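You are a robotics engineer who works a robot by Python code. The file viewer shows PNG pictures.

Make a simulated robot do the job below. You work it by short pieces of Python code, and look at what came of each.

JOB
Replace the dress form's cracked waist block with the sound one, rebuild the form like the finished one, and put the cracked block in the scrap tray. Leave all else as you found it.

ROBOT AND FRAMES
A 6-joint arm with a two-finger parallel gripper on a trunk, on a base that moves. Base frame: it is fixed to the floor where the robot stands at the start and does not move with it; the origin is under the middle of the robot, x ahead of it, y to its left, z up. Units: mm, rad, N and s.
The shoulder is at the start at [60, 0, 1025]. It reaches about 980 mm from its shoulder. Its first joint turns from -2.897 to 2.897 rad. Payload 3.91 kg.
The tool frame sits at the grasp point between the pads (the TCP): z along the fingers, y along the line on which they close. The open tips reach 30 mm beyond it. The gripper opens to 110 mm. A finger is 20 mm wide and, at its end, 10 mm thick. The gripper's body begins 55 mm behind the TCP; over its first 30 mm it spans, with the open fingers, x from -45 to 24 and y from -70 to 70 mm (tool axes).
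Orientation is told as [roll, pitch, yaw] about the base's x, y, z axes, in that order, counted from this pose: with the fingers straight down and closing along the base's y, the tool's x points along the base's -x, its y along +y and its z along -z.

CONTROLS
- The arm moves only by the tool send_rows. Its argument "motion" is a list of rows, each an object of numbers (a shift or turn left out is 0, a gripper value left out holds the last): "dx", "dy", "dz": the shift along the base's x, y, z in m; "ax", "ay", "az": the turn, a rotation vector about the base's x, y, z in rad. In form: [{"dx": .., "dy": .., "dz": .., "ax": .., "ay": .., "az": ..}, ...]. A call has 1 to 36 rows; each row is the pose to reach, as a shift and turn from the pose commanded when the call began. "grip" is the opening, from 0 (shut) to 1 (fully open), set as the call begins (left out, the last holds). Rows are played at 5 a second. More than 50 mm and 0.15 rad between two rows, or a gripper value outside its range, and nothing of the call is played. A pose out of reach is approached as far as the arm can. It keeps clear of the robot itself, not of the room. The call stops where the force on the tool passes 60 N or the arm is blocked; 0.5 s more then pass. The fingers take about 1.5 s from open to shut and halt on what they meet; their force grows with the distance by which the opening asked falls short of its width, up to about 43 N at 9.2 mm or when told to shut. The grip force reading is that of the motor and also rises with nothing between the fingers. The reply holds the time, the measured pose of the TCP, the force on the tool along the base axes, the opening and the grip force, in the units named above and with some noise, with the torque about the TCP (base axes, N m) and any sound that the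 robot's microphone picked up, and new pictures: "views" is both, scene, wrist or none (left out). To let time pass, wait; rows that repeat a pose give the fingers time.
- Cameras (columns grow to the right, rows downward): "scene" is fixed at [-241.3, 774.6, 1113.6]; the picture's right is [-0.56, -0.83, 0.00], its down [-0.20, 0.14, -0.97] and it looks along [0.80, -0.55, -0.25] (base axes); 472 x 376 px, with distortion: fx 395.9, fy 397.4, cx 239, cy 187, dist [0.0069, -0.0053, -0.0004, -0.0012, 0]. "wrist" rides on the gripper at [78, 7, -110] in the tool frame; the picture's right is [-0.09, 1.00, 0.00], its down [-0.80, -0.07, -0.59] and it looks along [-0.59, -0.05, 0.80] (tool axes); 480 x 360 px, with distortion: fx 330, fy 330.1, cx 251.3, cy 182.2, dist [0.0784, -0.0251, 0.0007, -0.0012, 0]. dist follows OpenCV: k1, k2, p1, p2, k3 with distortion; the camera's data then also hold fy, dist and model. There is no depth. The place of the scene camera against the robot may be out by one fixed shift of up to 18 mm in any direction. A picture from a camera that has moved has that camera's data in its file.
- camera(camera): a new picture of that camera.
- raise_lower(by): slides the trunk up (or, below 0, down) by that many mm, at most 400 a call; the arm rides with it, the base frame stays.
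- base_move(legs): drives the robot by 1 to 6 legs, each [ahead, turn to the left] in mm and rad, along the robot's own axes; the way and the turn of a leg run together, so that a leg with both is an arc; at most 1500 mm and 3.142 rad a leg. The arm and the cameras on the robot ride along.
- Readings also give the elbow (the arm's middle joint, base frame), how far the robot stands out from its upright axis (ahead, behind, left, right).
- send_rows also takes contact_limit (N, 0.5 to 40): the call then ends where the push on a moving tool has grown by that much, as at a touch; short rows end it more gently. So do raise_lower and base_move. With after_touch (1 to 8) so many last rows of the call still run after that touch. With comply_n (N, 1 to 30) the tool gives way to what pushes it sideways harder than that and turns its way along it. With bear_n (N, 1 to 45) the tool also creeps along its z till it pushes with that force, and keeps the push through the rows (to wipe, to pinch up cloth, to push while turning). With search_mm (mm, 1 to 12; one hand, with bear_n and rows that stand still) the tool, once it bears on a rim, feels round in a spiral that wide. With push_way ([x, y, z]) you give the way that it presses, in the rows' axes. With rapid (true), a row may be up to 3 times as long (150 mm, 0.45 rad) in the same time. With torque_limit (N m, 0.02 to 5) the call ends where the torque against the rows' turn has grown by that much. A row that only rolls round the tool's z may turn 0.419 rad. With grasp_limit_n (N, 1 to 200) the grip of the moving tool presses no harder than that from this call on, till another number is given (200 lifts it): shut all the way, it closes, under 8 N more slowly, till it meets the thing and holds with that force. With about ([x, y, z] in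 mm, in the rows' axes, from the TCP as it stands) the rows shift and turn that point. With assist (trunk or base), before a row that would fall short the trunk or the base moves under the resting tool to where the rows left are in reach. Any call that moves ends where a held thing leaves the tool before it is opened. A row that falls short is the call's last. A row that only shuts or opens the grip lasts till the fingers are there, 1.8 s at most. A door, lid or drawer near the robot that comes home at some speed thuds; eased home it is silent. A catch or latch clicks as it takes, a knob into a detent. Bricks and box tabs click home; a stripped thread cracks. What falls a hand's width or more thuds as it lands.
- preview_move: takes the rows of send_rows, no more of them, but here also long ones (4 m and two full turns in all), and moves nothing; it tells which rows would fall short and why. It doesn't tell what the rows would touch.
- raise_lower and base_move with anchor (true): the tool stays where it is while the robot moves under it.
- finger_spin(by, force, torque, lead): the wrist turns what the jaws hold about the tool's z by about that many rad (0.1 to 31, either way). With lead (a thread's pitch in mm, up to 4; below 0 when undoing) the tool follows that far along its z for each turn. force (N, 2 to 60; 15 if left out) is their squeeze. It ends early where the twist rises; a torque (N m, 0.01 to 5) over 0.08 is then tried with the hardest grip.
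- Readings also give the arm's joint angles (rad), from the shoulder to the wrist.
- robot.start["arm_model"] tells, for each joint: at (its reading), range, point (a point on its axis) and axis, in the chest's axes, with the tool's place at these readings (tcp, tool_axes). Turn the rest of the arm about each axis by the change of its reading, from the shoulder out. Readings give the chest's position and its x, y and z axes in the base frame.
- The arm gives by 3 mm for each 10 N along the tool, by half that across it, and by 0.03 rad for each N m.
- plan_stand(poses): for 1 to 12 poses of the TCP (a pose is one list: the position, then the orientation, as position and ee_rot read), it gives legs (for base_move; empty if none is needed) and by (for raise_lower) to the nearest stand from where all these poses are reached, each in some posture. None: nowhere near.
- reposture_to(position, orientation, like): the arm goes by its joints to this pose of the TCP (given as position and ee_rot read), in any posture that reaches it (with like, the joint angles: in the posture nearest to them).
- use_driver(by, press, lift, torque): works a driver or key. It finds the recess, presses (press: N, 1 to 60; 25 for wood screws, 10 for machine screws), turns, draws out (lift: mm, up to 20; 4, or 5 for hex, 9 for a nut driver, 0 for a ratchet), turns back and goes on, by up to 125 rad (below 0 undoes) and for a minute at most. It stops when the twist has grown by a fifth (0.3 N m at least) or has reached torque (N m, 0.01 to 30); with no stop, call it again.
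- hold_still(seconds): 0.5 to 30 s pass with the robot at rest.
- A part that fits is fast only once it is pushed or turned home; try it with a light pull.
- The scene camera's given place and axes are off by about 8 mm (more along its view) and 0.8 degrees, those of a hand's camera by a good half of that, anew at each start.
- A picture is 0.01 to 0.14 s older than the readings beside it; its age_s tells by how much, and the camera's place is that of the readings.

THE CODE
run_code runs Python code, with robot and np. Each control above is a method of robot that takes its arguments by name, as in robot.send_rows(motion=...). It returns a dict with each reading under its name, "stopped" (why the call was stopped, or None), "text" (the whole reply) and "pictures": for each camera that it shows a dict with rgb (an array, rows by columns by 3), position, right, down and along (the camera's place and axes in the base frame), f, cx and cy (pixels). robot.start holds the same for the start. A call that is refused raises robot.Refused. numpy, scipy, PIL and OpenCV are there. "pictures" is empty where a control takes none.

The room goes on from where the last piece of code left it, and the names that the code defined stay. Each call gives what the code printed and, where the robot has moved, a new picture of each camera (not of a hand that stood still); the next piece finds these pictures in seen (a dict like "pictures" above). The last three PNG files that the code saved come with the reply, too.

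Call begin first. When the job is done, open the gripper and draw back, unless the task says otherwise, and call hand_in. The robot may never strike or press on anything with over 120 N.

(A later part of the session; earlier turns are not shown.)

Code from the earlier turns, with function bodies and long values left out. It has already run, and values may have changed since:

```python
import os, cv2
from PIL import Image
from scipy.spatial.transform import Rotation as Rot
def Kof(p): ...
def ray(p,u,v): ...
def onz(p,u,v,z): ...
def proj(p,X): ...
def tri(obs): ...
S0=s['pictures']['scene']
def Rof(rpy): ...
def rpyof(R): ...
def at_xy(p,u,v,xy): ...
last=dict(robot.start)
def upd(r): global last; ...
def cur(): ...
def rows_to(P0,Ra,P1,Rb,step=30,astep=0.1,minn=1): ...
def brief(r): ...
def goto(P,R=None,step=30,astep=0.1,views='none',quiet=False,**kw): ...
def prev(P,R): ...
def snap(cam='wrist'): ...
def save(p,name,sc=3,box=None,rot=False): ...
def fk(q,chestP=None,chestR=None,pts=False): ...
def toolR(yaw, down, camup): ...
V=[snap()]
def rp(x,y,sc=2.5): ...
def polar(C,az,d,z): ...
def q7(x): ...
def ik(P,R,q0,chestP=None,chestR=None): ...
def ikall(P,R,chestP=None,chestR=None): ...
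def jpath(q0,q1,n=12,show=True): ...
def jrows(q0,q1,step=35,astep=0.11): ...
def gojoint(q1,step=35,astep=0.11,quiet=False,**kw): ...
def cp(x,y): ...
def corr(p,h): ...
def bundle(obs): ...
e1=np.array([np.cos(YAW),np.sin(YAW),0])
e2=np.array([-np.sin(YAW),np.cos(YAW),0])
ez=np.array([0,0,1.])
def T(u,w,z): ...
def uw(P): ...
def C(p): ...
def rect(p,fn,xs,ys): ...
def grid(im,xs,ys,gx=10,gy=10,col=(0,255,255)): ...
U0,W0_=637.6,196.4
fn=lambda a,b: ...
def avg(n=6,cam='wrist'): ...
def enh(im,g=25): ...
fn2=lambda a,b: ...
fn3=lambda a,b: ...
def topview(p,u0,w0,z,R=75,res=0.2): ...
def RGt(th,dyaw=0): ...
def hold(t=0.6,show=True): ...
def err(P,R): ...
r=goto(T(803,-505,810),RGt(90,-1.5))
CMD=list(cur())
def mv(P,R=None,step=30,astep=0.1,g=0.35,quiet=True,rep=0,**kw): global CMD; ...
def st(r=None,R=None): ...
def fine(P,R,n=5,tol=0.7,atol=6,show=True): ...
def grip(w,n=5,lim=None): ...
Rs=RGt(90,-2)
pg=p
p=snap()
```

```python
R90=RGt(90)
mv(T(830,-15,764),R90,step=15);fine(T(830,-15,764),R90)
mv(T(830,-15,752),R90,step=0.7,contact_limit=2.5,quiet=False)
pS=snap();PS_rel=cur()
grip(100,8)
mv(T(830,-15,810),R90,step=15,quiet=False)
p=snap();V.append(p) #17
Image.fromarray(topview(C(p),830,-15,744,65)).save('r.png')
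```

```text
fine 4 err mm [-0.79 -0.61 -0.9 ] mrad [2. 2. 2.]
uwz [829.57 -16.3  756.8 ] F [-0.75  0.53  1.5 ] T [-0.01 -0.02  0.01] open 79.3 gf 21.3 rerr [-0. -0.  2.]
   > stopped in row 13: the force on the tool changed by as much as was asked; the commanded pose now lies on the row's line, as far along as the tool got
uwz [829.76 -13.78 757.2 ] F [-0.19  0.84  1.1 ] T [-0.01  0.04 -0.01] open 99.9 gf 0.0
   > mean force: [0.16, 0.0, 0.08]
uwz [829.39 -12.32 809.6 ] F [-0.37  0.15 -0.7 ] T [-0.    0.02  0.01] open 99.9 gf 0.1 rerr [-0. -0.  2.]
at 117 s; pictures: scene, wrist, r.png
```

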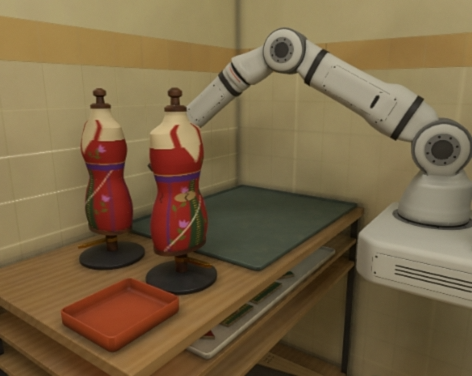

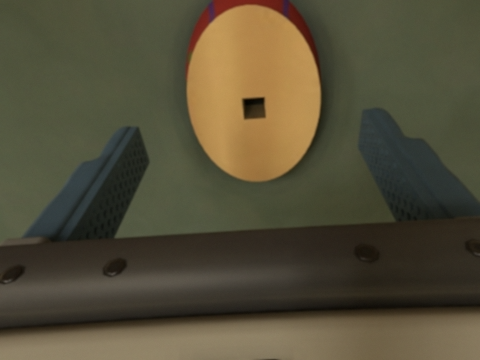

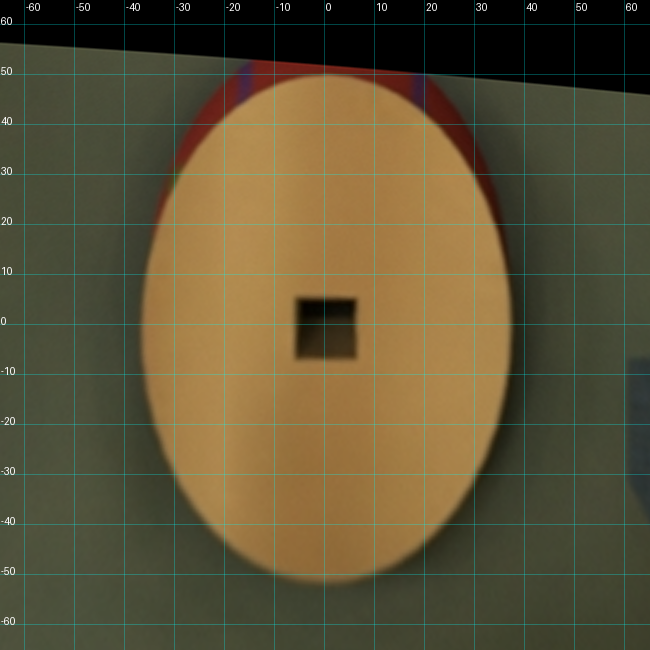

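```python
def planeimg(p,u0,w0,z,R=75,res=0.25):
    xs=np.arange(-R,R+1e-6,res);ys=xs[::-1]
    return rect(p,lambda a,b: np.outer(u0+a,e1)+np.outer(w0+b,e2)+z*ez,xs,ys),xs,ys
def findhole(p,u0,w0,z,R=16,dbg=False):
    im,xs,ys=planeimg(p,u0,w0,z,R,0.1)
    g=im[...,0].astype(float)
    bg=np.median(np.r_[g[:10].ravel(),g[-10:].ravel(),g[:,:10].ravel(),g[:,-10:].ravel()])
    m=(g<0.72*bg).astype(np.uint8)
    n,lab,stt,cen=cv2.connectedComponentsWithStats(m)
    k=1+np.argmax(stt[1:,4])
    c=max(cv2.findContours((lab==k).astype(np.uint8),cv2.RETR_EXTERNAL,cv2.CHAIN_APPROX_NONE)[0],key=len)
    (cx,cy),(a,b),ang=cv2.minAreaRect(c)
    ang=(ang+45)%90-45
    return np.array([u0+xs[0]+cx*0.1,w0+ys[0]-cy*0.1,a*0.1,b*0.1,-ang])
for i in range(6):
    mv(T(830+(i%2)*3,-15-(i%3)*2,810),R90,rep=1,g=0)
    p=snap();print(uw(last['position']),np.round(err(np.zeros(3),R90)[1]),findhole(C(p),830,-15,744))
```

```text
[829.33 -14.79 810.6 ] [-0. -0.  2.] [831.45 -15.4   12.5   12.6   -0.  ]
[831.96 -16.54 811.8 ] [-0. -0.  2.] [830.95 -16.85  12.7   12.7   -0.  ]
[829.27 -19.86 810.2 ] [-0.  2.  2.] [830.85 -15.4   12.6   12.7   -0.  ]
[832.67 -15.1  809.7 ] [-0. -0.  2.] [830.35 -15.4   12.6   12.7   -0.  ]
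[829.58 -17.82 810.5 ] [-0. -0.  2.] [830.4  -13.35  12.7   12.6   -0.  ]
[832.13 -18.99 811.4 ] [-0. -0.  2.] [830.  -15.8  12.6  12.6  -0. ]
at 121 s; pictures: scene, wrist
```

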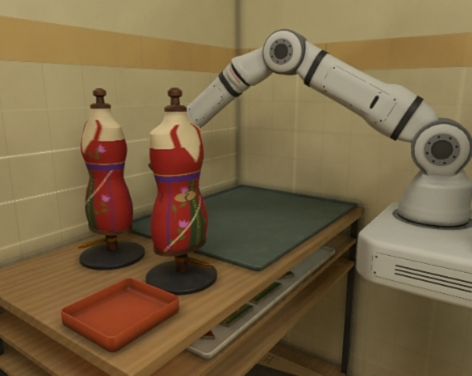

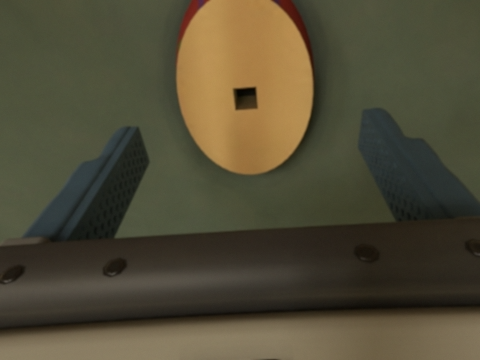

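```python
def camtool(p,P,R):
    Rc=np.array([p['right'],p['down'],p['along']]).T
    return R.T@(np.array(p['position'])-P),R.T@Rc
r=robot.camera(camera='wrist');p=r['pictures']['wrist'];print(r['text'][:80])
CT,CR=camtool(p,np.array(r['position']) if 'position' in r else cur()[0],Rof(r['ee_rot']) if 'ee_rot' in r else cur()[1]);print(CT,CR)
def atpose(p,P,R):
    q=dict(p);q['position']=P+R@CT;q['right'],q['down'],q['along']=(R@CR).T
    return C(q)
for i in range(10):
    mv(T(830+(i%2)*3,-15-(i%3)*2+(30 if i in(6,7) else 0),810+(i==8)*20),R90,rep=1,g=0)
    p=snap();print(uw(cur()[0]-CMD[0]),np.round(err(np.zeros(3),R90)[1]),camtool(p,*cur())[0],findhole(C(p),830,-15,744)[:2],findhole(atpose(p,*CMD),830,-15,744)[:2])
```

```text
taken
[  75.67    7.07 -108.3 ] [[-0.09 -0.8  -0.59]
 [ 1.   -0.07 -0.05]
 [ 0.   -0.59  0.81]]
[-1.47  0.11  0.4 ] [-0. -0.  2.] [  78.16    7.35 -108.5 ] [830.26 -14.05] [831.12 -16.26]
[-1.19  0.09  0.6 ] [-0. -0.  2.] [  76.88    8.33 -109.6 ] [831.35 -15.55] [830.95 -15.5 ]
[0.08 1.08 0.5 ] [-0. -0.  2.] [  76.04    7.22 -110.5 ] [831.15 -15.7 ] [830.85 -15.7 ]
[0.59 0.27 0.  ] [-0. -0.  2.] [  76.49    5.89 -109.5 ] [829.75 -14.55] [830.25 -15.15]
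[-0.65 -0.08  1.9 ] [-0. -0.  2.] [  76.97    6.31 -109.5 ] [829.45 -15.2 ] [831.1 -14.9]
[-0.38  0.67  2.  ] [-0. -0.  2.] [  76.61    7.68 -107.6 ] [831.1  -14.35] [830.9  -15.45]
[0.66 0.33 1.  ] [-2. -0.  2.] [  76.28    5.35 -107.75] [830.05 -14.6 ] [831.05 -15.05]
[-1.25  0.79 -0.4 ] [-0.  2.  2.] [  76.48    7.51 -109.42] [830.6  -14.05] [831.1  -14.95]
[ 0.56  0.66 -0.6 ] [-0. -0.  2.] [  77.02    7.2  -109.5 ] [830.95 -15.  ] [830.25 -17.  ]
[ 1.74  0.44 -0.2 ] [-0. -0.  2.] [  77.16    5.85 -110.  ] [830.7  -14.75] [830.1 -16.3]
at 127 s; pictures: scene, wrist
```

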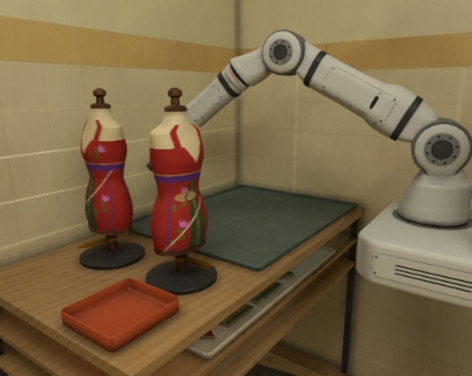

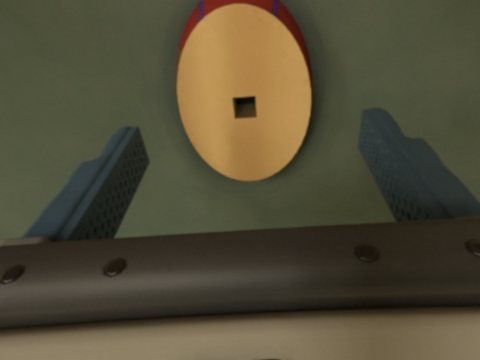

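```python
def mv(P,R=None,step=30,astep=0.1,g=0.06,quiet=True,rep=0,**kw):
    global CMD
    P=np.array(P,float)
    if R is None: R=CMD[1]
    rows=rows_to(CMD[0],CMD[1],P,R,step,astep)
    if len(rows)+rep>36:
        f=30/len(rows)
        Pm=CMD[0]+(P-CMD[0])*f; Rm=Rot.from_rotvec(Rot.from_matrix(R@CMD[1].T).as_rotvec()*f).as_matrix()@CMD[1]
        r=mv(Pm,Rm,step,astep,0,True,**kw)
        if r['stopped']: return r
        return mv(P,R,step,astep,g,quiet,rep,**kw)
    rows+= [rows[-1]]*rep
    rot=Rot.from_matrix(R@CMD[1].T).magnitude()
    r=upd(robot.send_rows(motion=rows,**kw))
    p,r_=cur()
    bad=r['stopped'] or 'out of reach' in r['text'] or np.linalg.norm(p-P)>6
    if r['stopped'] and "on the row's line" in r['stopped'] and rot<0.01:
        d=P-CMD[0];d/=np.linalg.norm(d);CMD=[CMD[0]+d*((p-CMD[0])@d),R]
    elif bad: CMD=[p,r_]
    else:
        if np.linalg.norm(r['force'])>2.5: g=0
        ga=2*g if rot>0.05 else 0
        CMD=[P+g*(p-P),Rot.from_rotvec(ga*Rot.from_matrix(r_@R.T).as_rotvec()).as_matrix()@R]
    if bad or not quiet: st(r,R)
    return r
CMD[0]=CMD[0]+T(-0.1,0.4,0.5)
mv(T(760,-40,1190),R90)
mv(T(U0,W0_,1190),R90,quiet=False);print(last['joint angles'])
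p=snap();V.append(p) #18
Image.fromarray(np.hstack([topview(C(p),U0,W0_,1097.5,40,0.125),topview(C(p),U0,W0_,1049,75,75/320)])).save('r.png')
```

```text
uwz [ 637.13  194.82 1189.5 ] F [0.67 0.05 0.1 ] T [-0.   -0.01  0.01] open 99.9 gf 0.1 rerr [-2. -0.  2.]
[-0.644, 0.398, 0.0, 1.203, 0.0, 1.539, 2.196]
at 132 s; pictures: scene, wrist, r.png
```

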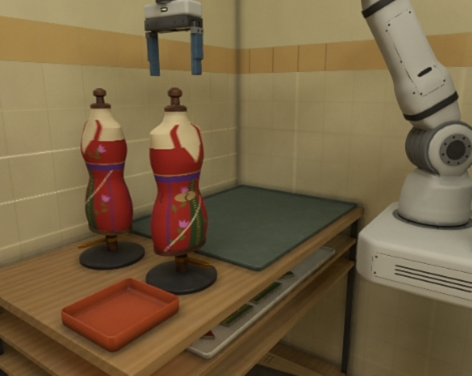

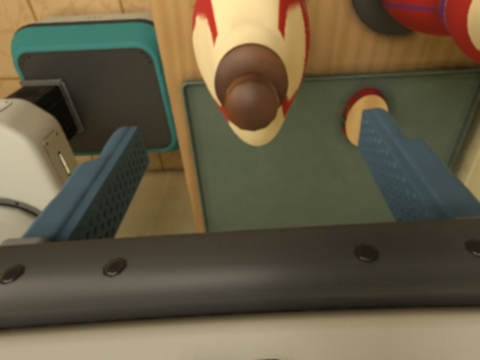

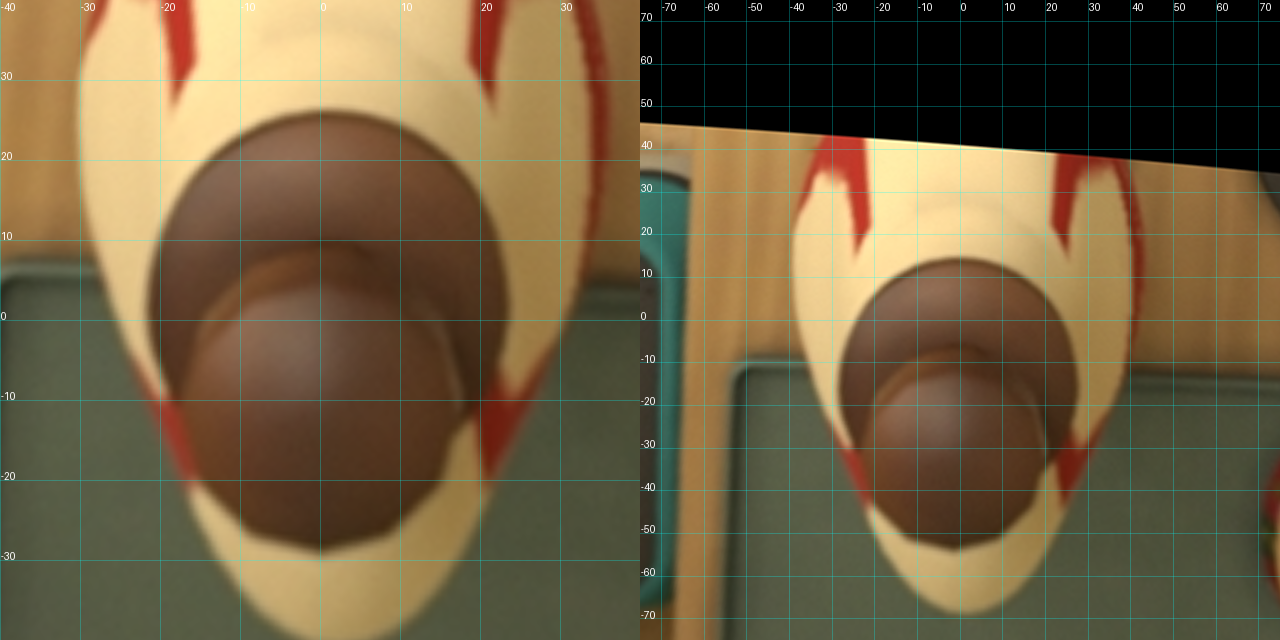

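```python
UF,WF=638.1,197.0
Rcap=RGt(90,15)
grip(60,4)
mv(T(UF,WF,1175),Rcap)
mv(T(UF,WF,1140),Rcap,step=6,contact_limit=4,quiet=False)
grip(0,10,15)
pc0=snap()
mv(T(UF,WF,1146),Rcap,step=0.6,contact_limit=4,quiet=False)
hold(1.0)
pc1=snap();save(pc1,'w1.png',4,box=(110,0,390,240))
save(snap('scene'),'s1.png',6,box=(120,50,240,170))
```

```text
uwz [ 636.93  194.58 1189.4 ] F [ 1.17 -0.06  0.1 ] T [ 0.    0.   -0.01] open 60.2 gf 0.1
   > mean force: [0.0, -0.09, 0.14]
uwz [ 636.83  196.68 1140.5 ] F [ 0.45  0.03 -0.4 ] T [ 0.02 -0.01  0.  ] open 60.2 gf 0.1 rerr [-4.  1.  1.]
uwz [ 636.71  196.4  1140.  ] F [-0.14 -0.59  0.6 ] T [ 0.02  0.03 -0.02] open 28.4 gf 12.5
   > mean force: [-0.14, -0.22, 0.21]
uwz [ 636.71  196.4  1140.1 ] F [-0.6 -0.4 -0.2] T [-0.03  0.   -0.01] open 28.4 gf 12.3 rerr [-4.  1.  3.]
   > stopped in row 3: the force on the tool changed by as much as was asked; the commanded pose now lies on the row's line, as far along as the tool got
uwz [ 636.71  196.4  1140.  ] F(uwz) [-0.84 -0.19  1.  ] T [-0.04 -0.    0.  ] open 28.4 gf 12.7
at 144 s; pictures: scene, wrist, w1.png, s1.png
```

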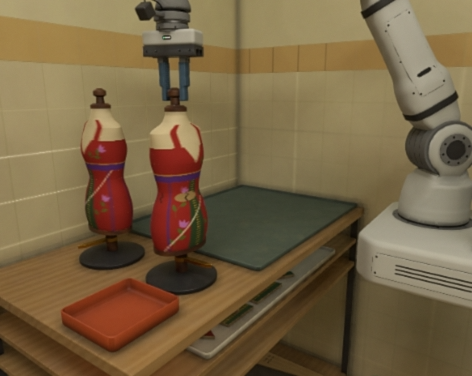

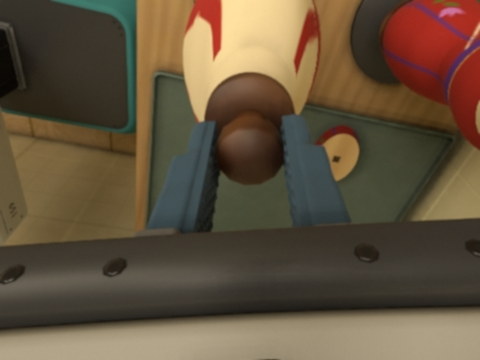

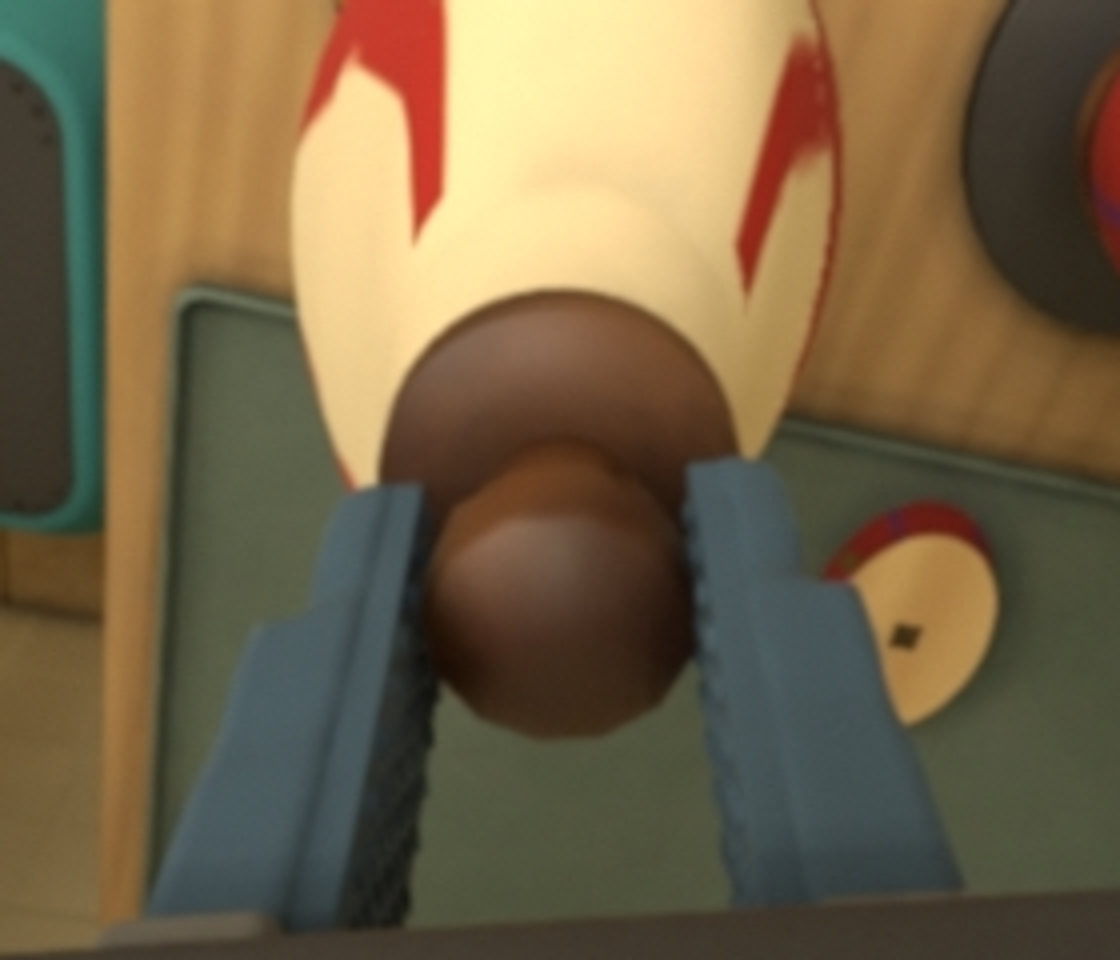

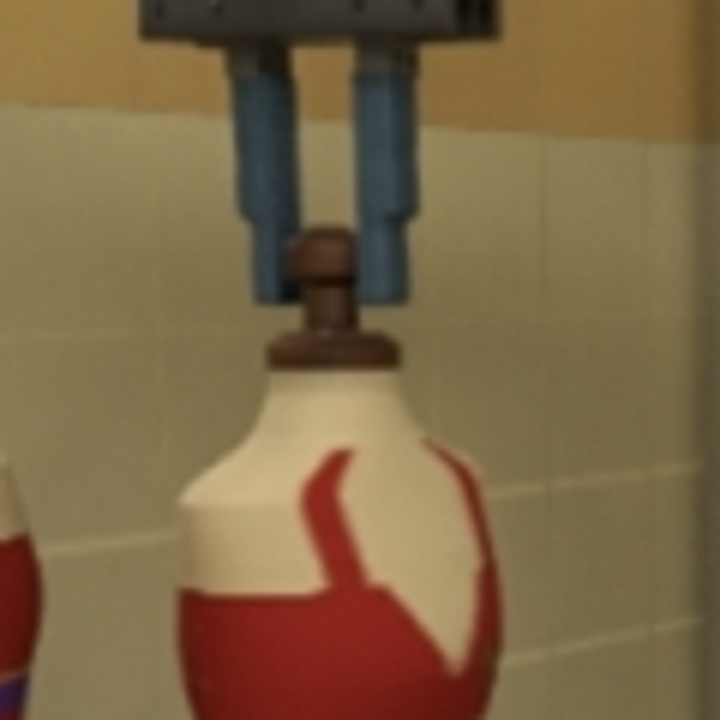

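```python
def mf(r):
    import re
    m=re.search(r'mean force: \[(.*?)\]',r['text']);return uw(eval(m.group(1))) if m else None
P0c=CMD[0].copy()
for dz in (0.8,1.6,2.4):
    r=mv(P0c+dz*ez,Rcap,rep=4,g=0);print(dz,uw(r['position']),mf(r))
p=snap()
print(np.abs(p['rgb'].astype(int)-pc1['rgb']).mean())
r=mv(P0c,Rcap,rep=4,g=0);print(uw(r['position']),mf(r))
```

```text
0.8 [ 636.75  196.49 1140.1 ] [-0.94 -0.55  0.01]
1.6 [ 636.75  196.49 1140.1 ] [-1.99 -1.08 -5.39]
2.4 [ 636.75  196.49 1140.1 ] [-1.94 -1.37 -5.94]
3.62765625
[ 636.71  196.4  1140.1 ] [-1.21 -0.44 -0.04]
at 149 s; pictures: scene, wrist
```

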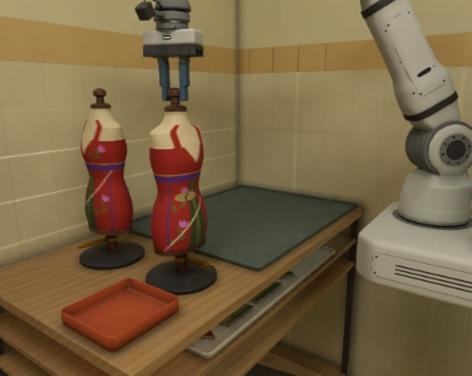

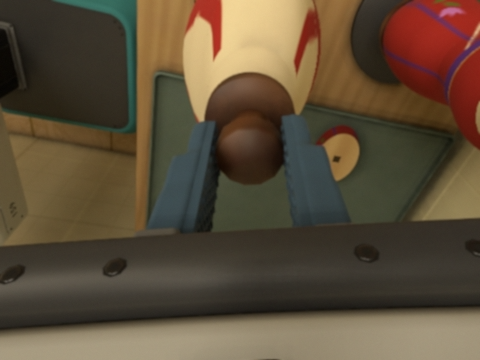

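```python
sc0=snap('scene')
r=mv(P0c,RGt(90,35),astep=0.02,torque_limit=0.15,g=0,quiet=False)
print(r['joint angles'],np.degrees(r['ee_rot'][2])-22.7+90)
hold(1.0)
p=snap();save(p,'w1.png',4,box=(110,0,390,240))
sc1=snap('scene')
Image.fromarray(np.hstack([sc0['rgb'][70:300,130:230],sc1['rgb'][70:300,130:230]])).resize((1000,1150),Image.BICUBIC).save('s1.png')
```

```text
uwz [ 638.17  198.07 1138.1 ] F [-0.01 -0.54  0.7 ] T [-0.01 -0.02  0.  ] open 28.4 gf 12.1 rerr [ -4.   2. -38.]
   > stopped in row 18: the torque grew by the amount asked; the commanded pose is now the measured one
[-0.642, 0.405, 0.0, 1.325, -0.002, 1.414, 1.623] 32.80794073312444
uwz [ 638.17  198.07 1138.1 ] F(uwz) [ 0.78 -0.98  0.4 ] T [-0.01  0.04  0.02] open 28.4 gf 12.7
at 157 s; pictures: scene, wrist, w1.png, s1.png
```

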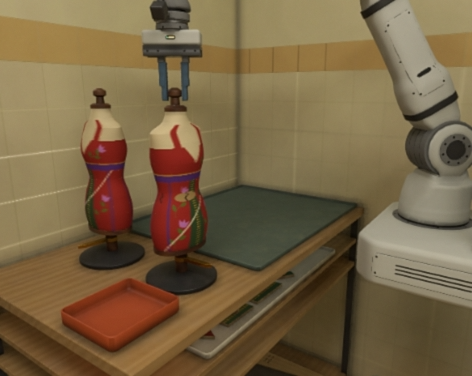

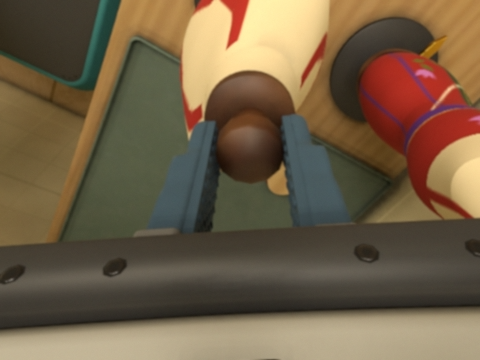

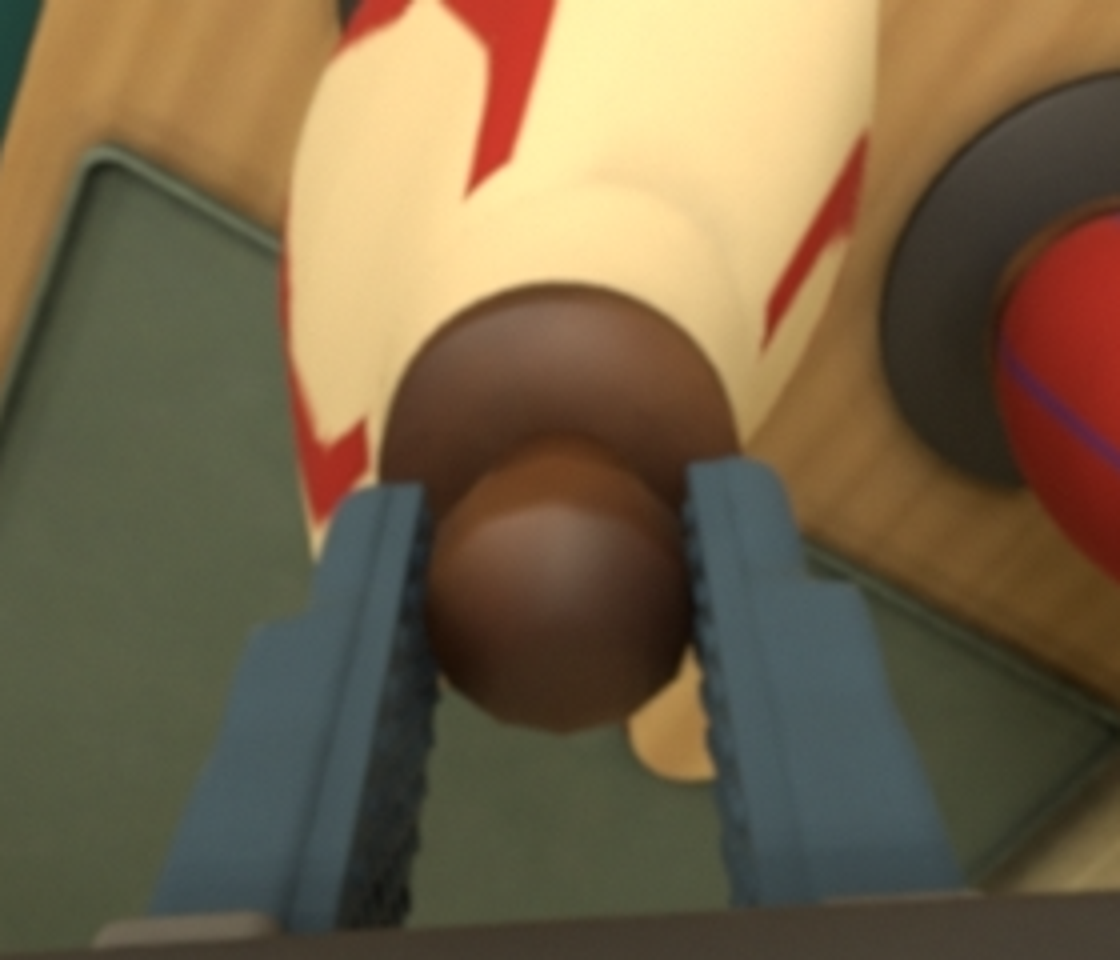

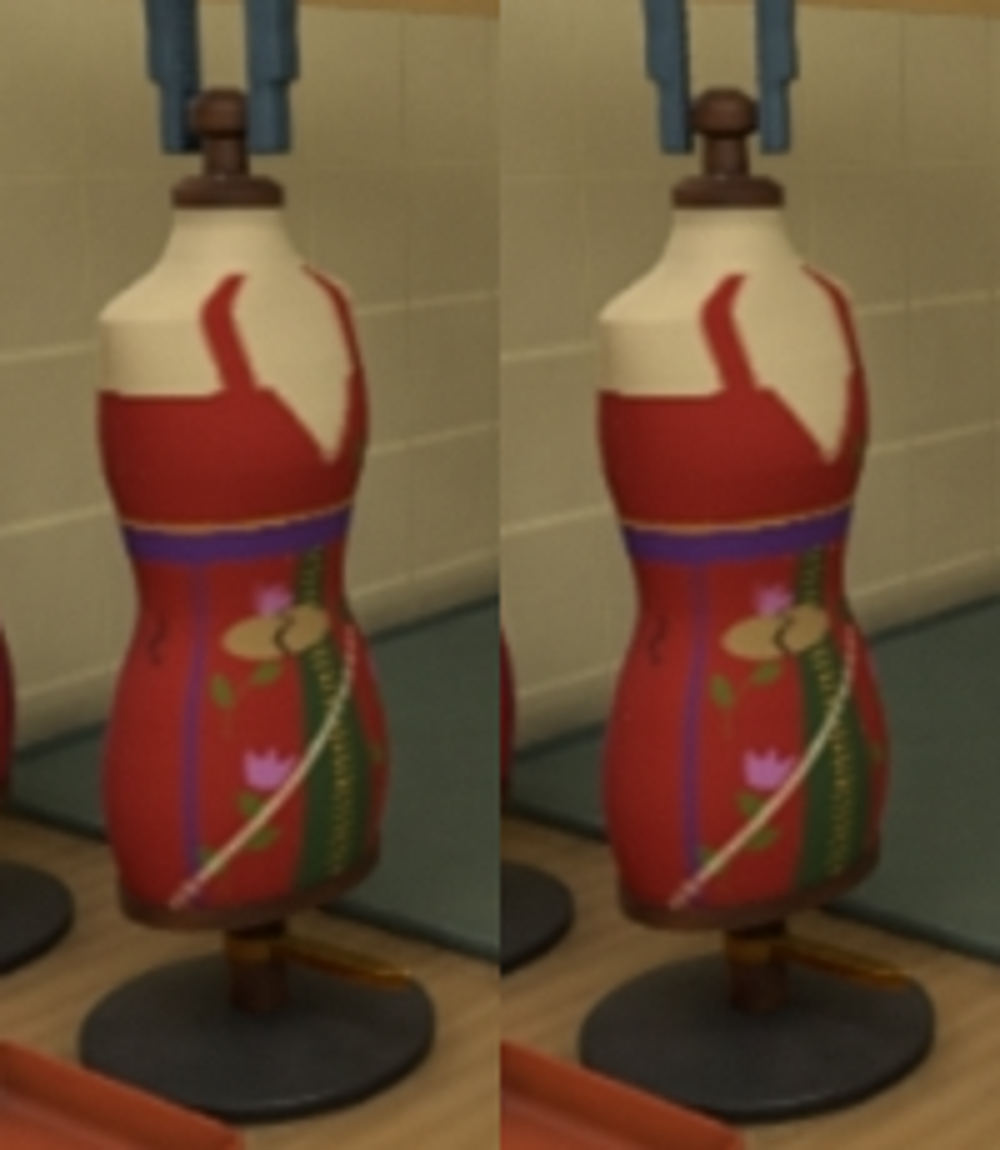

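```python
grip(45,5)
mv(T(UF,WF,1140),Rcap,rep=2)
grip(0,10,35)
pA=snap()
P0c=CMD[0].copy()
for a in (17,19,21,24,27,30):
    r=mv(P0c,RGt(90,a),astep=0.02,rep=3,g=0,torque_limit=0.3)
    ts=[uw(hold(0.5,False)['wrist_torque']) for _ in range(2)]
    print(a,round(np.degrees(r['ee_rot'][2])-22.7+90,1),np.mean(ts,0),uw(last['force']),r['stopped'])
    if r['stopped']: break
pB=snap()
Image.fromarray(np.hstack([pA['rgb'][40:220,180:320],pB['rgb'][40:220,180:320]])).resize((1400,900),Image.BICUBIC).save('w1.png')
sc1=snap('scene')
Image.fromarray(np.hstack([sc0['rgb'][70:300,130:230],sc1['rgb'][70:300,130:230]])).resize((1000,1150),Image.BICUBIC).save('s1.png')
```

```text
uwz [ 638.3   198.12 1137.8 ] F [0.21 0.24 0.4 ] T [-0.03  0.01  0.01] open 44.5 gf 0.0
   > mean force: [-0.17, -0.17, 0.29]
uwz [ 637.26  195.63 1141.3 ] F [-1.1 -0.3 -0.1] T [ 0.02 -0.03  0.01] open 28.3 gf 32.4
   > mean force: [-0.5, -0.31, 0.55]
17 16.4 [ 0.    0.03 -0.28] [-0.48 -0.12  2.3 ] None
19 18.7 [ 0.    0.02 -0.26] [-0.17 -0.15  0.7 ] None
21 20.4 [ 0.    0.02 -0.29] [-0.02  0.22  0.7 ] None
24 23.3 [ 0.02 -0.   -0.24] [-0.15  0.17  0.8 ] None
27 26.3 [ 0.01 -0.02 -0.21] [-0.54  0.01 -0.3 ] None
30 29.4 [-0.    0.03 -0.2 ] [2.02 1.97 1.  ] None
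at 177 s; pictures: scene, wrist, w1.png, s1.png
```

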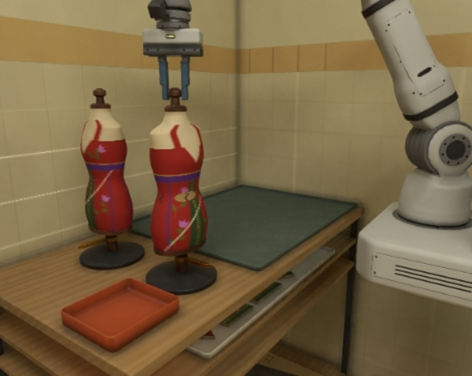

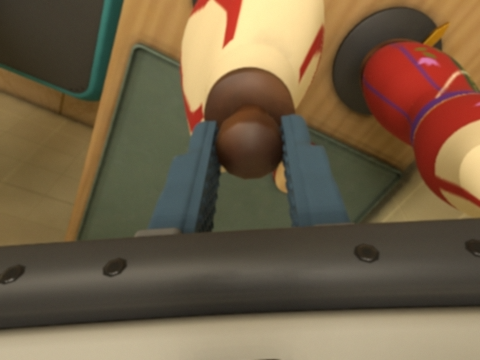

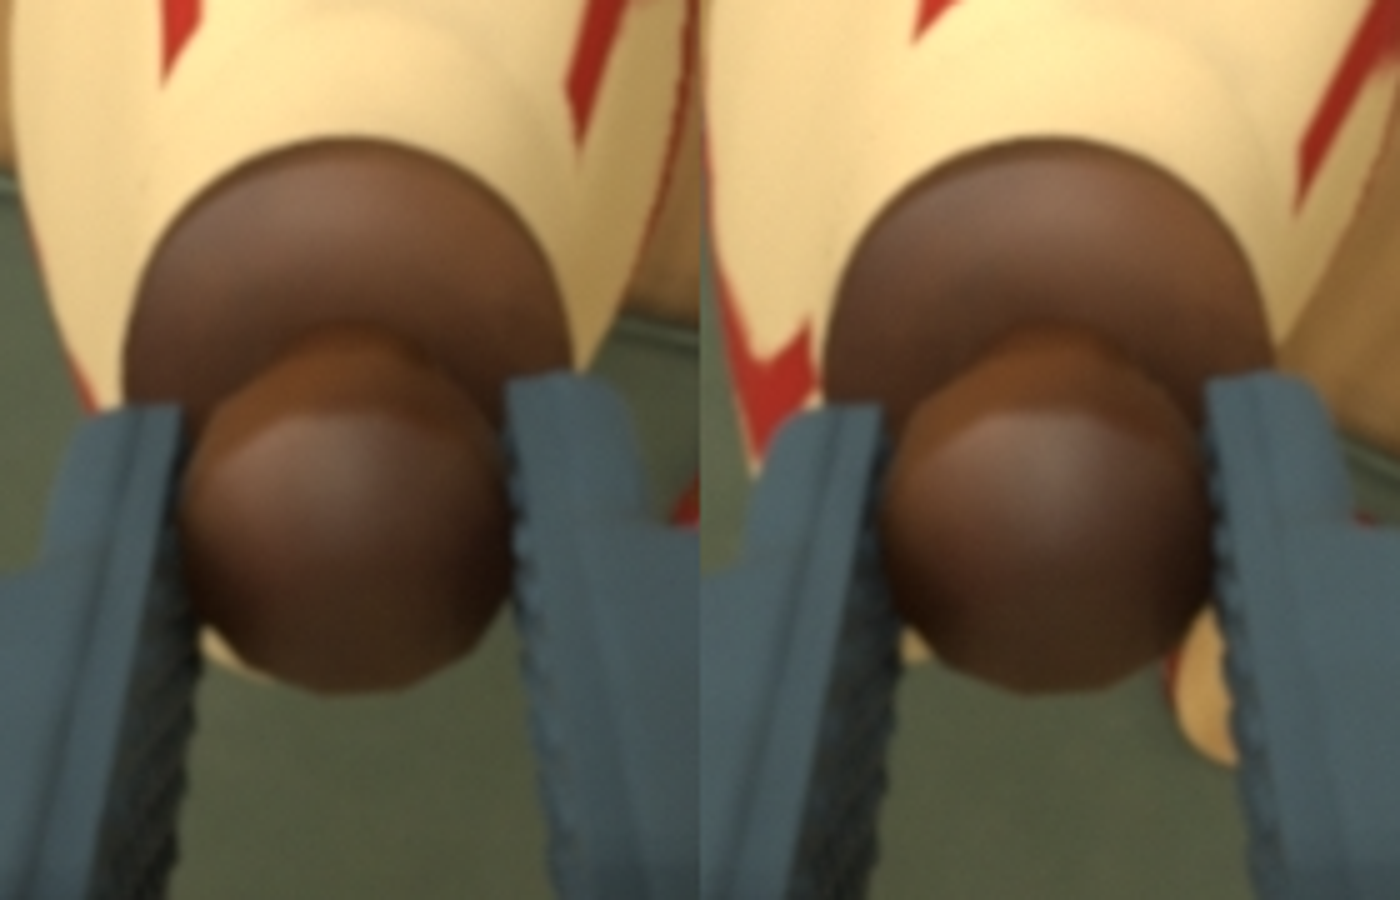

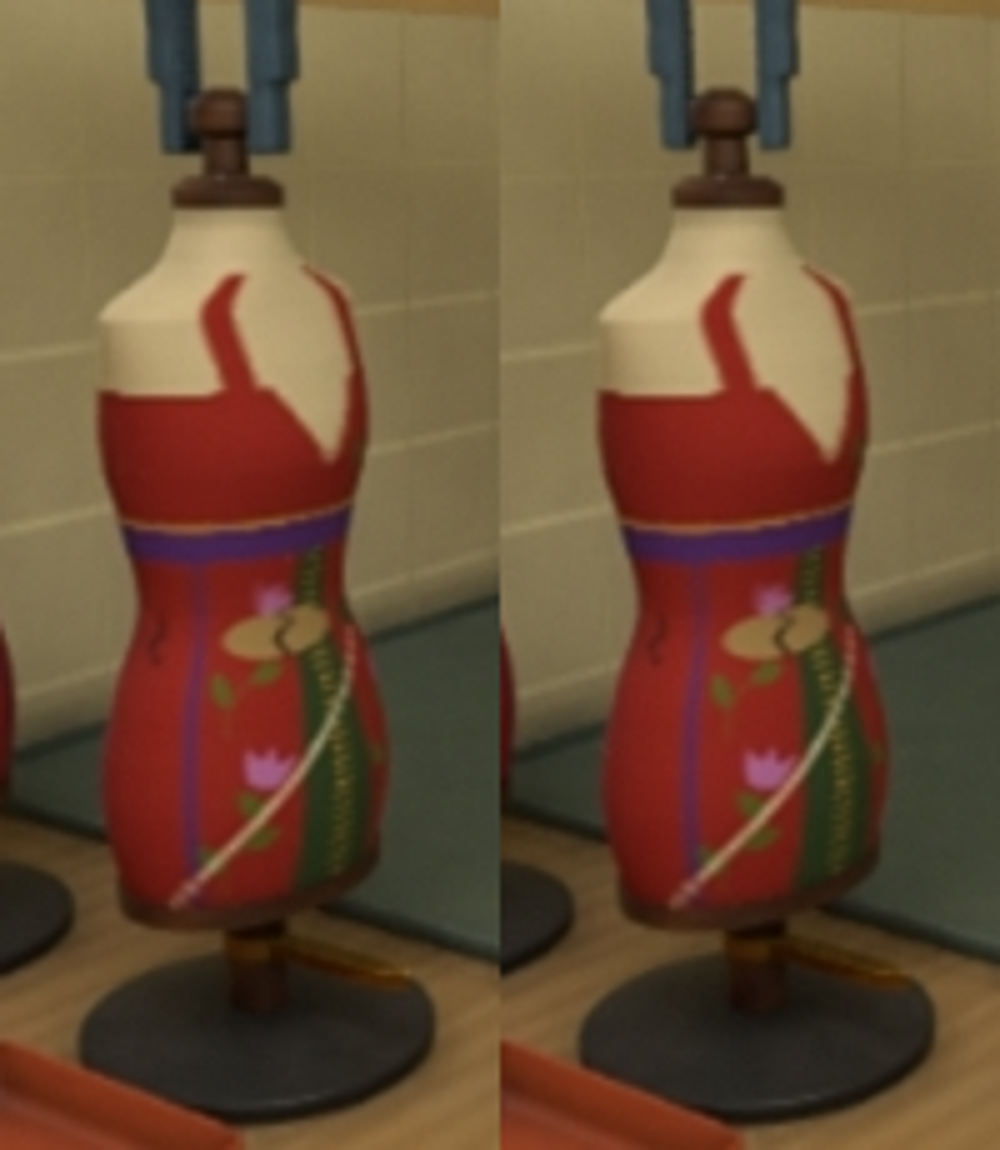

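```python
def ft(n=1,t=0.6):
    F=[];Tq=[]
    for _ in range(n):
        r=hold(t,False);F.append(mf(r) if mf(r) is not None else uw(r['force']));Tq.append(uw(r['wrist_torque']))
    return np.mean(F,0),np.mean(Tq,0)
print(hold(0.6,False)['text'])
for a in (45,60,90,120,150):
    r=mv(P0c,RGt(90,a),astep=0.06,g=0,torque_limit=0.3)
    F,Tq=ft()
    print(a,uw(r['position']),F,Tq,r['joint angles'][-1],r['stopped'])
    if r['stopped'] or np.linalg.norm(F)>6: break
```

```text
time_s: 177.5
position: [512.8, 426.7, 1141.3]
ee_rot: [0.005, 0.001, -0.658]
force: [2.3, 1.6, 0.6]
mean force: [1.52, 2.28, 1.35]
wrist_torque: [0.0, 0.03, -0.2]
opening: 28.3
grip_force: 32.8
joint angles: [-0.641, 0.398, 0.0, 1.332, 0.002, 1.408, 1.677]
elbow: [316.7, 110.0, 1367.5]
trunk travel left (down, up): [-439.0, 171.0]
robot x, y, heading: [161.6, -74.0, 0.376]
stands out: [571.0, 260.0, 432.0, 263.0]
chest position: [162.3, -74.8, 1014.0]
chest axes: [[0.9292, 0.3697, -0.0003], [-0.3697, 0.9292, -0.0002], [0.0002, 0.0003, 1.0]]
45 [ 640.37  195.3  1141.9 ] [5.92 1.45 1.04] [-0.05 -0.02 -0.08] 1.414 None
at 179 s; pictures: scene, wrist
```

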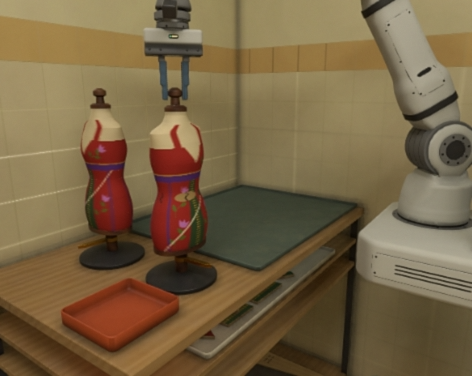

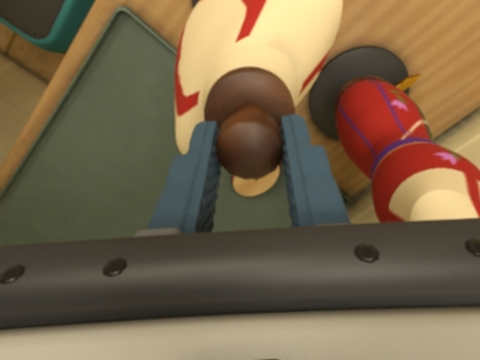

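```python
grip(42,4)
Pax=P0c+T(1.0,1.5,-1.5)
for it in range(2):
    for a in (90,0):
        mv(Pax,RGt(90,a),astep=0.14,g=0,rep=2)
        pos=uw(last['position'])
        r=upd(robot.send_rows(motion=[dict(dx=0)]*5,grip=0,grasp_limit_n=25))
        F,Tq=ft()
        print(a,'cmd',uw(Pax),'read',pos,'F',F,'open',last['opening'])
        upd(robot.send_rows(motion=[dict(dx=0)]*3,grip=42/110))
        if a==0: Pax=Pax+e1*F[0]/8
        else: Pax=Pax+e2*F[1]/8
print(uw(Pax))
```

```text
uwz [ 640.03  195.01 1142.2 ] F [ 0.28 -0.12  0.6 ] T [-0.03  0.01  0.03] open 42.1 gf 0.1
   > mean force: [0.12, 0.1, 0.15]
90 cmd [ 639.08  198.43 1138.59] read [ 640.5   197.42 1139.2 ] F [2.3  1.84 0.79] open 28.1
0 cmd [ 639.08  198.65 1138.59] read [ 638.95  197.85 1138.4 ] F [-4.54  0.22 -0.07] open 28.2
90 cmd [ 638.51  198.65 1138.59] read [ 638.5   197.82 1139.6 ] F [2.04 1.8  1.17] open 28.3
0 cmd [ 638.51  198.88 1138.59] read [ 638.35  197.45 1138.7 ] F [-3.96  0.38  0.13] open 28.3
[ 638.02  198.88 1138.59]
at 207 s; pictures: scene, wrist
```

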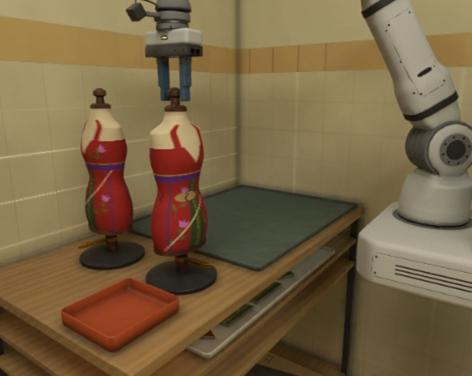

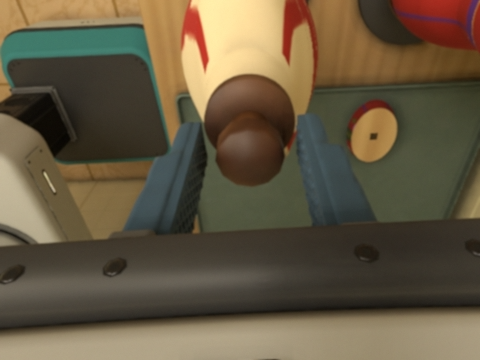

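```python
Pax=T(637.7,198.8,1139)
mv(Pax,RGt(90,0),g=0,rep=2)
pA=snap();sA=snap('scene')
r=upd(robot.finger_spin(by=-6.28,force=20,lead=-1.5));st(r);print(r['joint angles'],r['ee_rot'])
pB=snap();sB=snap('scene')
Image.fromarray(np.hstack([pA['rgb'][40:220,180:320],pB['rgb'][40:220,180:320]])).resize((1400,900),Image.BICUBIC).save('w1.png')
Image.fromarray(np.hstack([sA['rgb'][70:140,140:210],sB['rgb'][70:140,140:210]])).resize((1400,700),Image.BICUBIC).save('s1.png')
```

```text
uwz [ 638.62  198.64 1140.7 ] F [0.17 0.15 0.3 ] T [ 0.04 -0.02 -0.03] open 44.4 gf 0.0
   > mean force: [-0.15, -0.19, 0.11]
   > fingers rolled: -6.283
   > strokes: 3
[-0.644, 0.407, 0.0, 1.321, 0.003, 1.417, -0.941] [0.006, -0.004, 1.964]
at 231 s; pictures: scene, wrist, w1.png, s1.png
```

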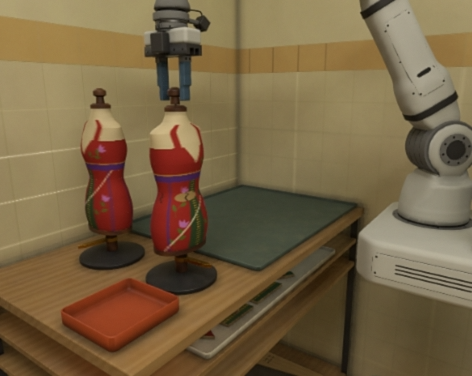

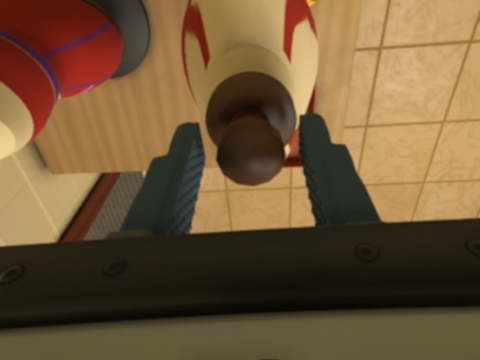

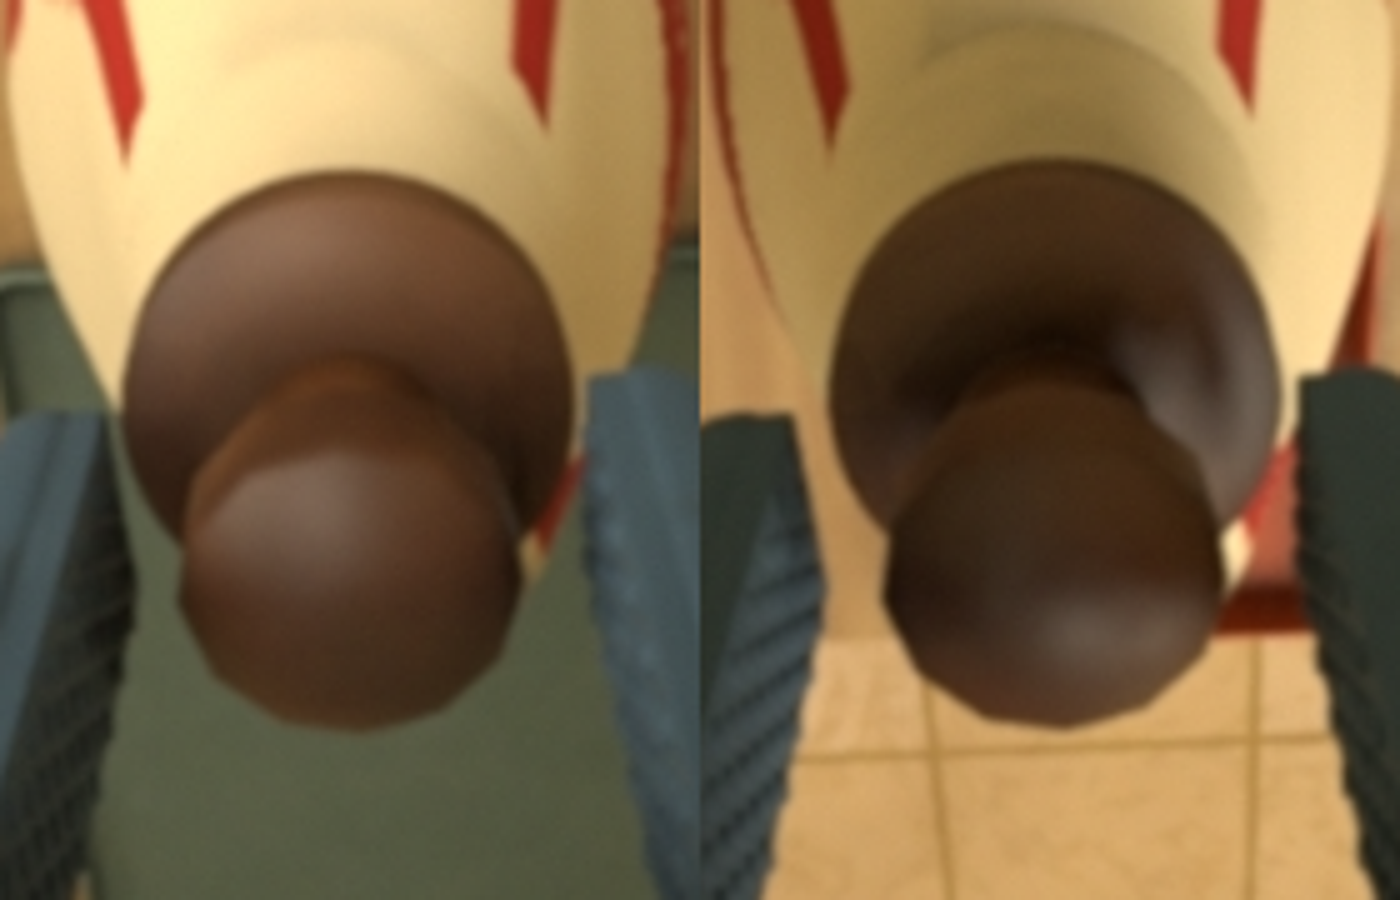

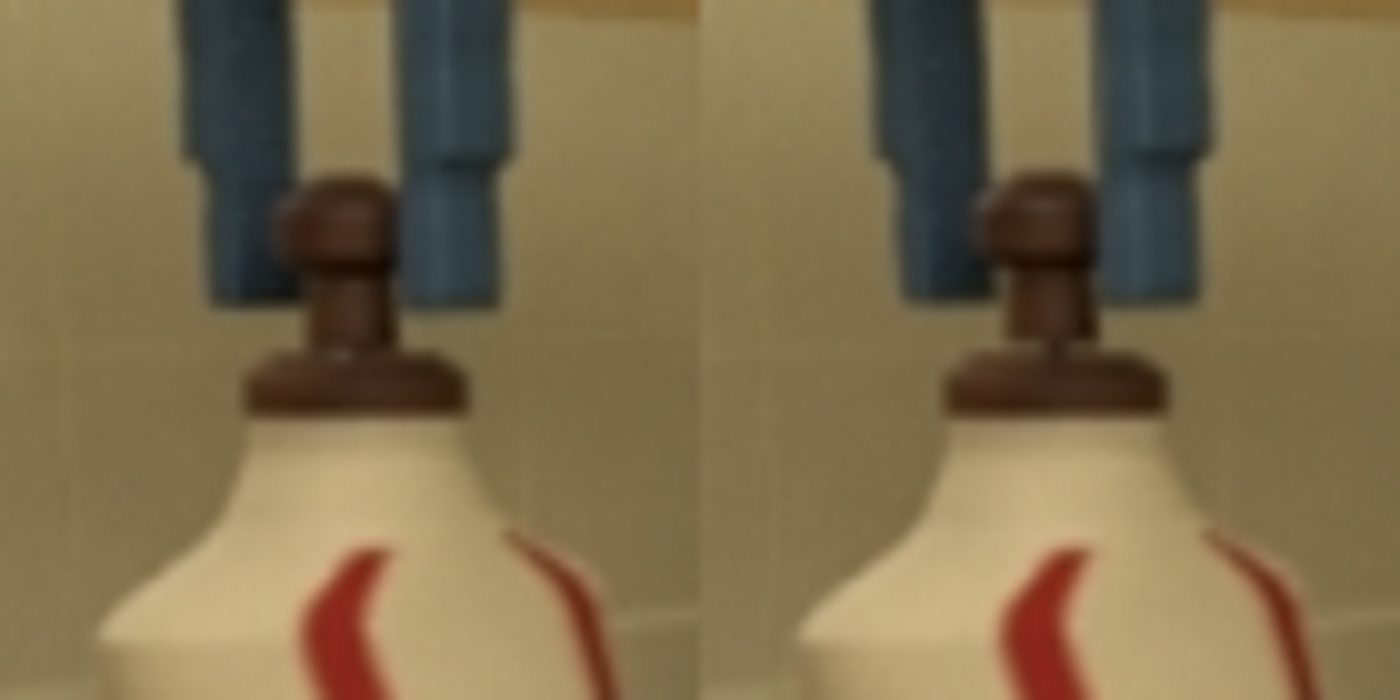

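```python
sB=avg(6,'scene')
for nm,q in (('S0',S0),('sc0',sc0),('sA',sA),('sB',sB)):
    im=q['rgb'].astype(float)
    print(nm,np.round(im[84:116,174:177,1].mean(1)).astype(int))
for nm,q in (('S0',S0),('sc0',sc0),('sA',sA),('sB',sB)):
    im=q['rgb'].astype(float)
    print(nm,np.round(im[102:116,166:170,1].mean(1)).astype(int),np.round(im[102:116,181:185,1].mean(1)).astype(int))
```

```text
S0 [133 133 131 103  63  54  63  65  56  54  51  39  20  24  49  53  53  53
  50  46  42  48  46  43  43  42  42  75 133 148 153 162]
sc0 [124 125 122  92  52  43  54  60  54  51  49  38  18  21  46  48  49  48
  47  43  41  51  44  40  44  42  42  74 131 146 152 162]
sA [124 125 121  86  46  38  49  54  47  45  45  34  15  20  43  46  47  47
  46  43  40  49  44  40  43  42  42  75 133 148 152 161]
sB [124 124 111  69  40  44  55  48  45  45  41  26  16  34  41  44  45  46
  45  42  43  41  38  38  43  42  42  74 131 146 152 161]
S0 [132 135 133 100  70  56  46  40  38  68 120 132 138 148] [132 132 126  89  54  42  36  36  40  75 128 136 139 148]
sc0 [108 108 105  82  64  58  48  41  38  67 118 131 137 148] [108 108 104  74  45  36  36  36  39  74 129 136 140 148]
sA [108 108 105  82  65  58  47  40  38  67 119 132 137 148] [106 108 103  72  42  34  36  35  38  73 128 135 139 147]
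sB [107 108 106  82  65  57  47  40  38  67 119 131 138 149] [108 108 104  73  44  34  35  35  37  73 127 135 138 147]
at 231 s; pictures: none, as the robot has not moved
```

```python
r=upd(robot.finger_spin(by=-18.85,force=20,lead=-0.8));st(r);print(r['joint angles'],r['ee_rot'])
pB=snap();sB=avg(3,'scene')
print(np.round(sB['rgb'][82:116,174:177,1].mean(1)).astype(int))
save(pB,'w1.png',5,box=(180,40,320,220))
Image.fromarray(np.hstack([sA['rgb'][70:140,140:210],sB['rgb'][70:140,140:210].astype(np.uint8)])).resize((1400,700),Image.BICUBIC).save('s1.png')
```

```text
uwz [ 636.45  197.59 1142.6 ] F [-0.75 -0.23  0.1 ] T [-0.02  0.01 -0.01] open 44.4 gf 0.1
   > mean force: [0.27, 0.73, 0.49]
   > fingers rolled: -17.279
   > strokes: 7
[-0.644, 0.403, 0.0, 1.323, 0.002, 1.421, -2.515] [0.001, -0.007, -2.745]
[126 126 124 100  53  41  53  53  49  46  45  37  15  21  40  46  48  47
  45  42  41  48  52  41  34  37  43  43  42  73 130 145 152 161]
at 303 s; pictures: scene, wrist, w1.png, s1.png
```

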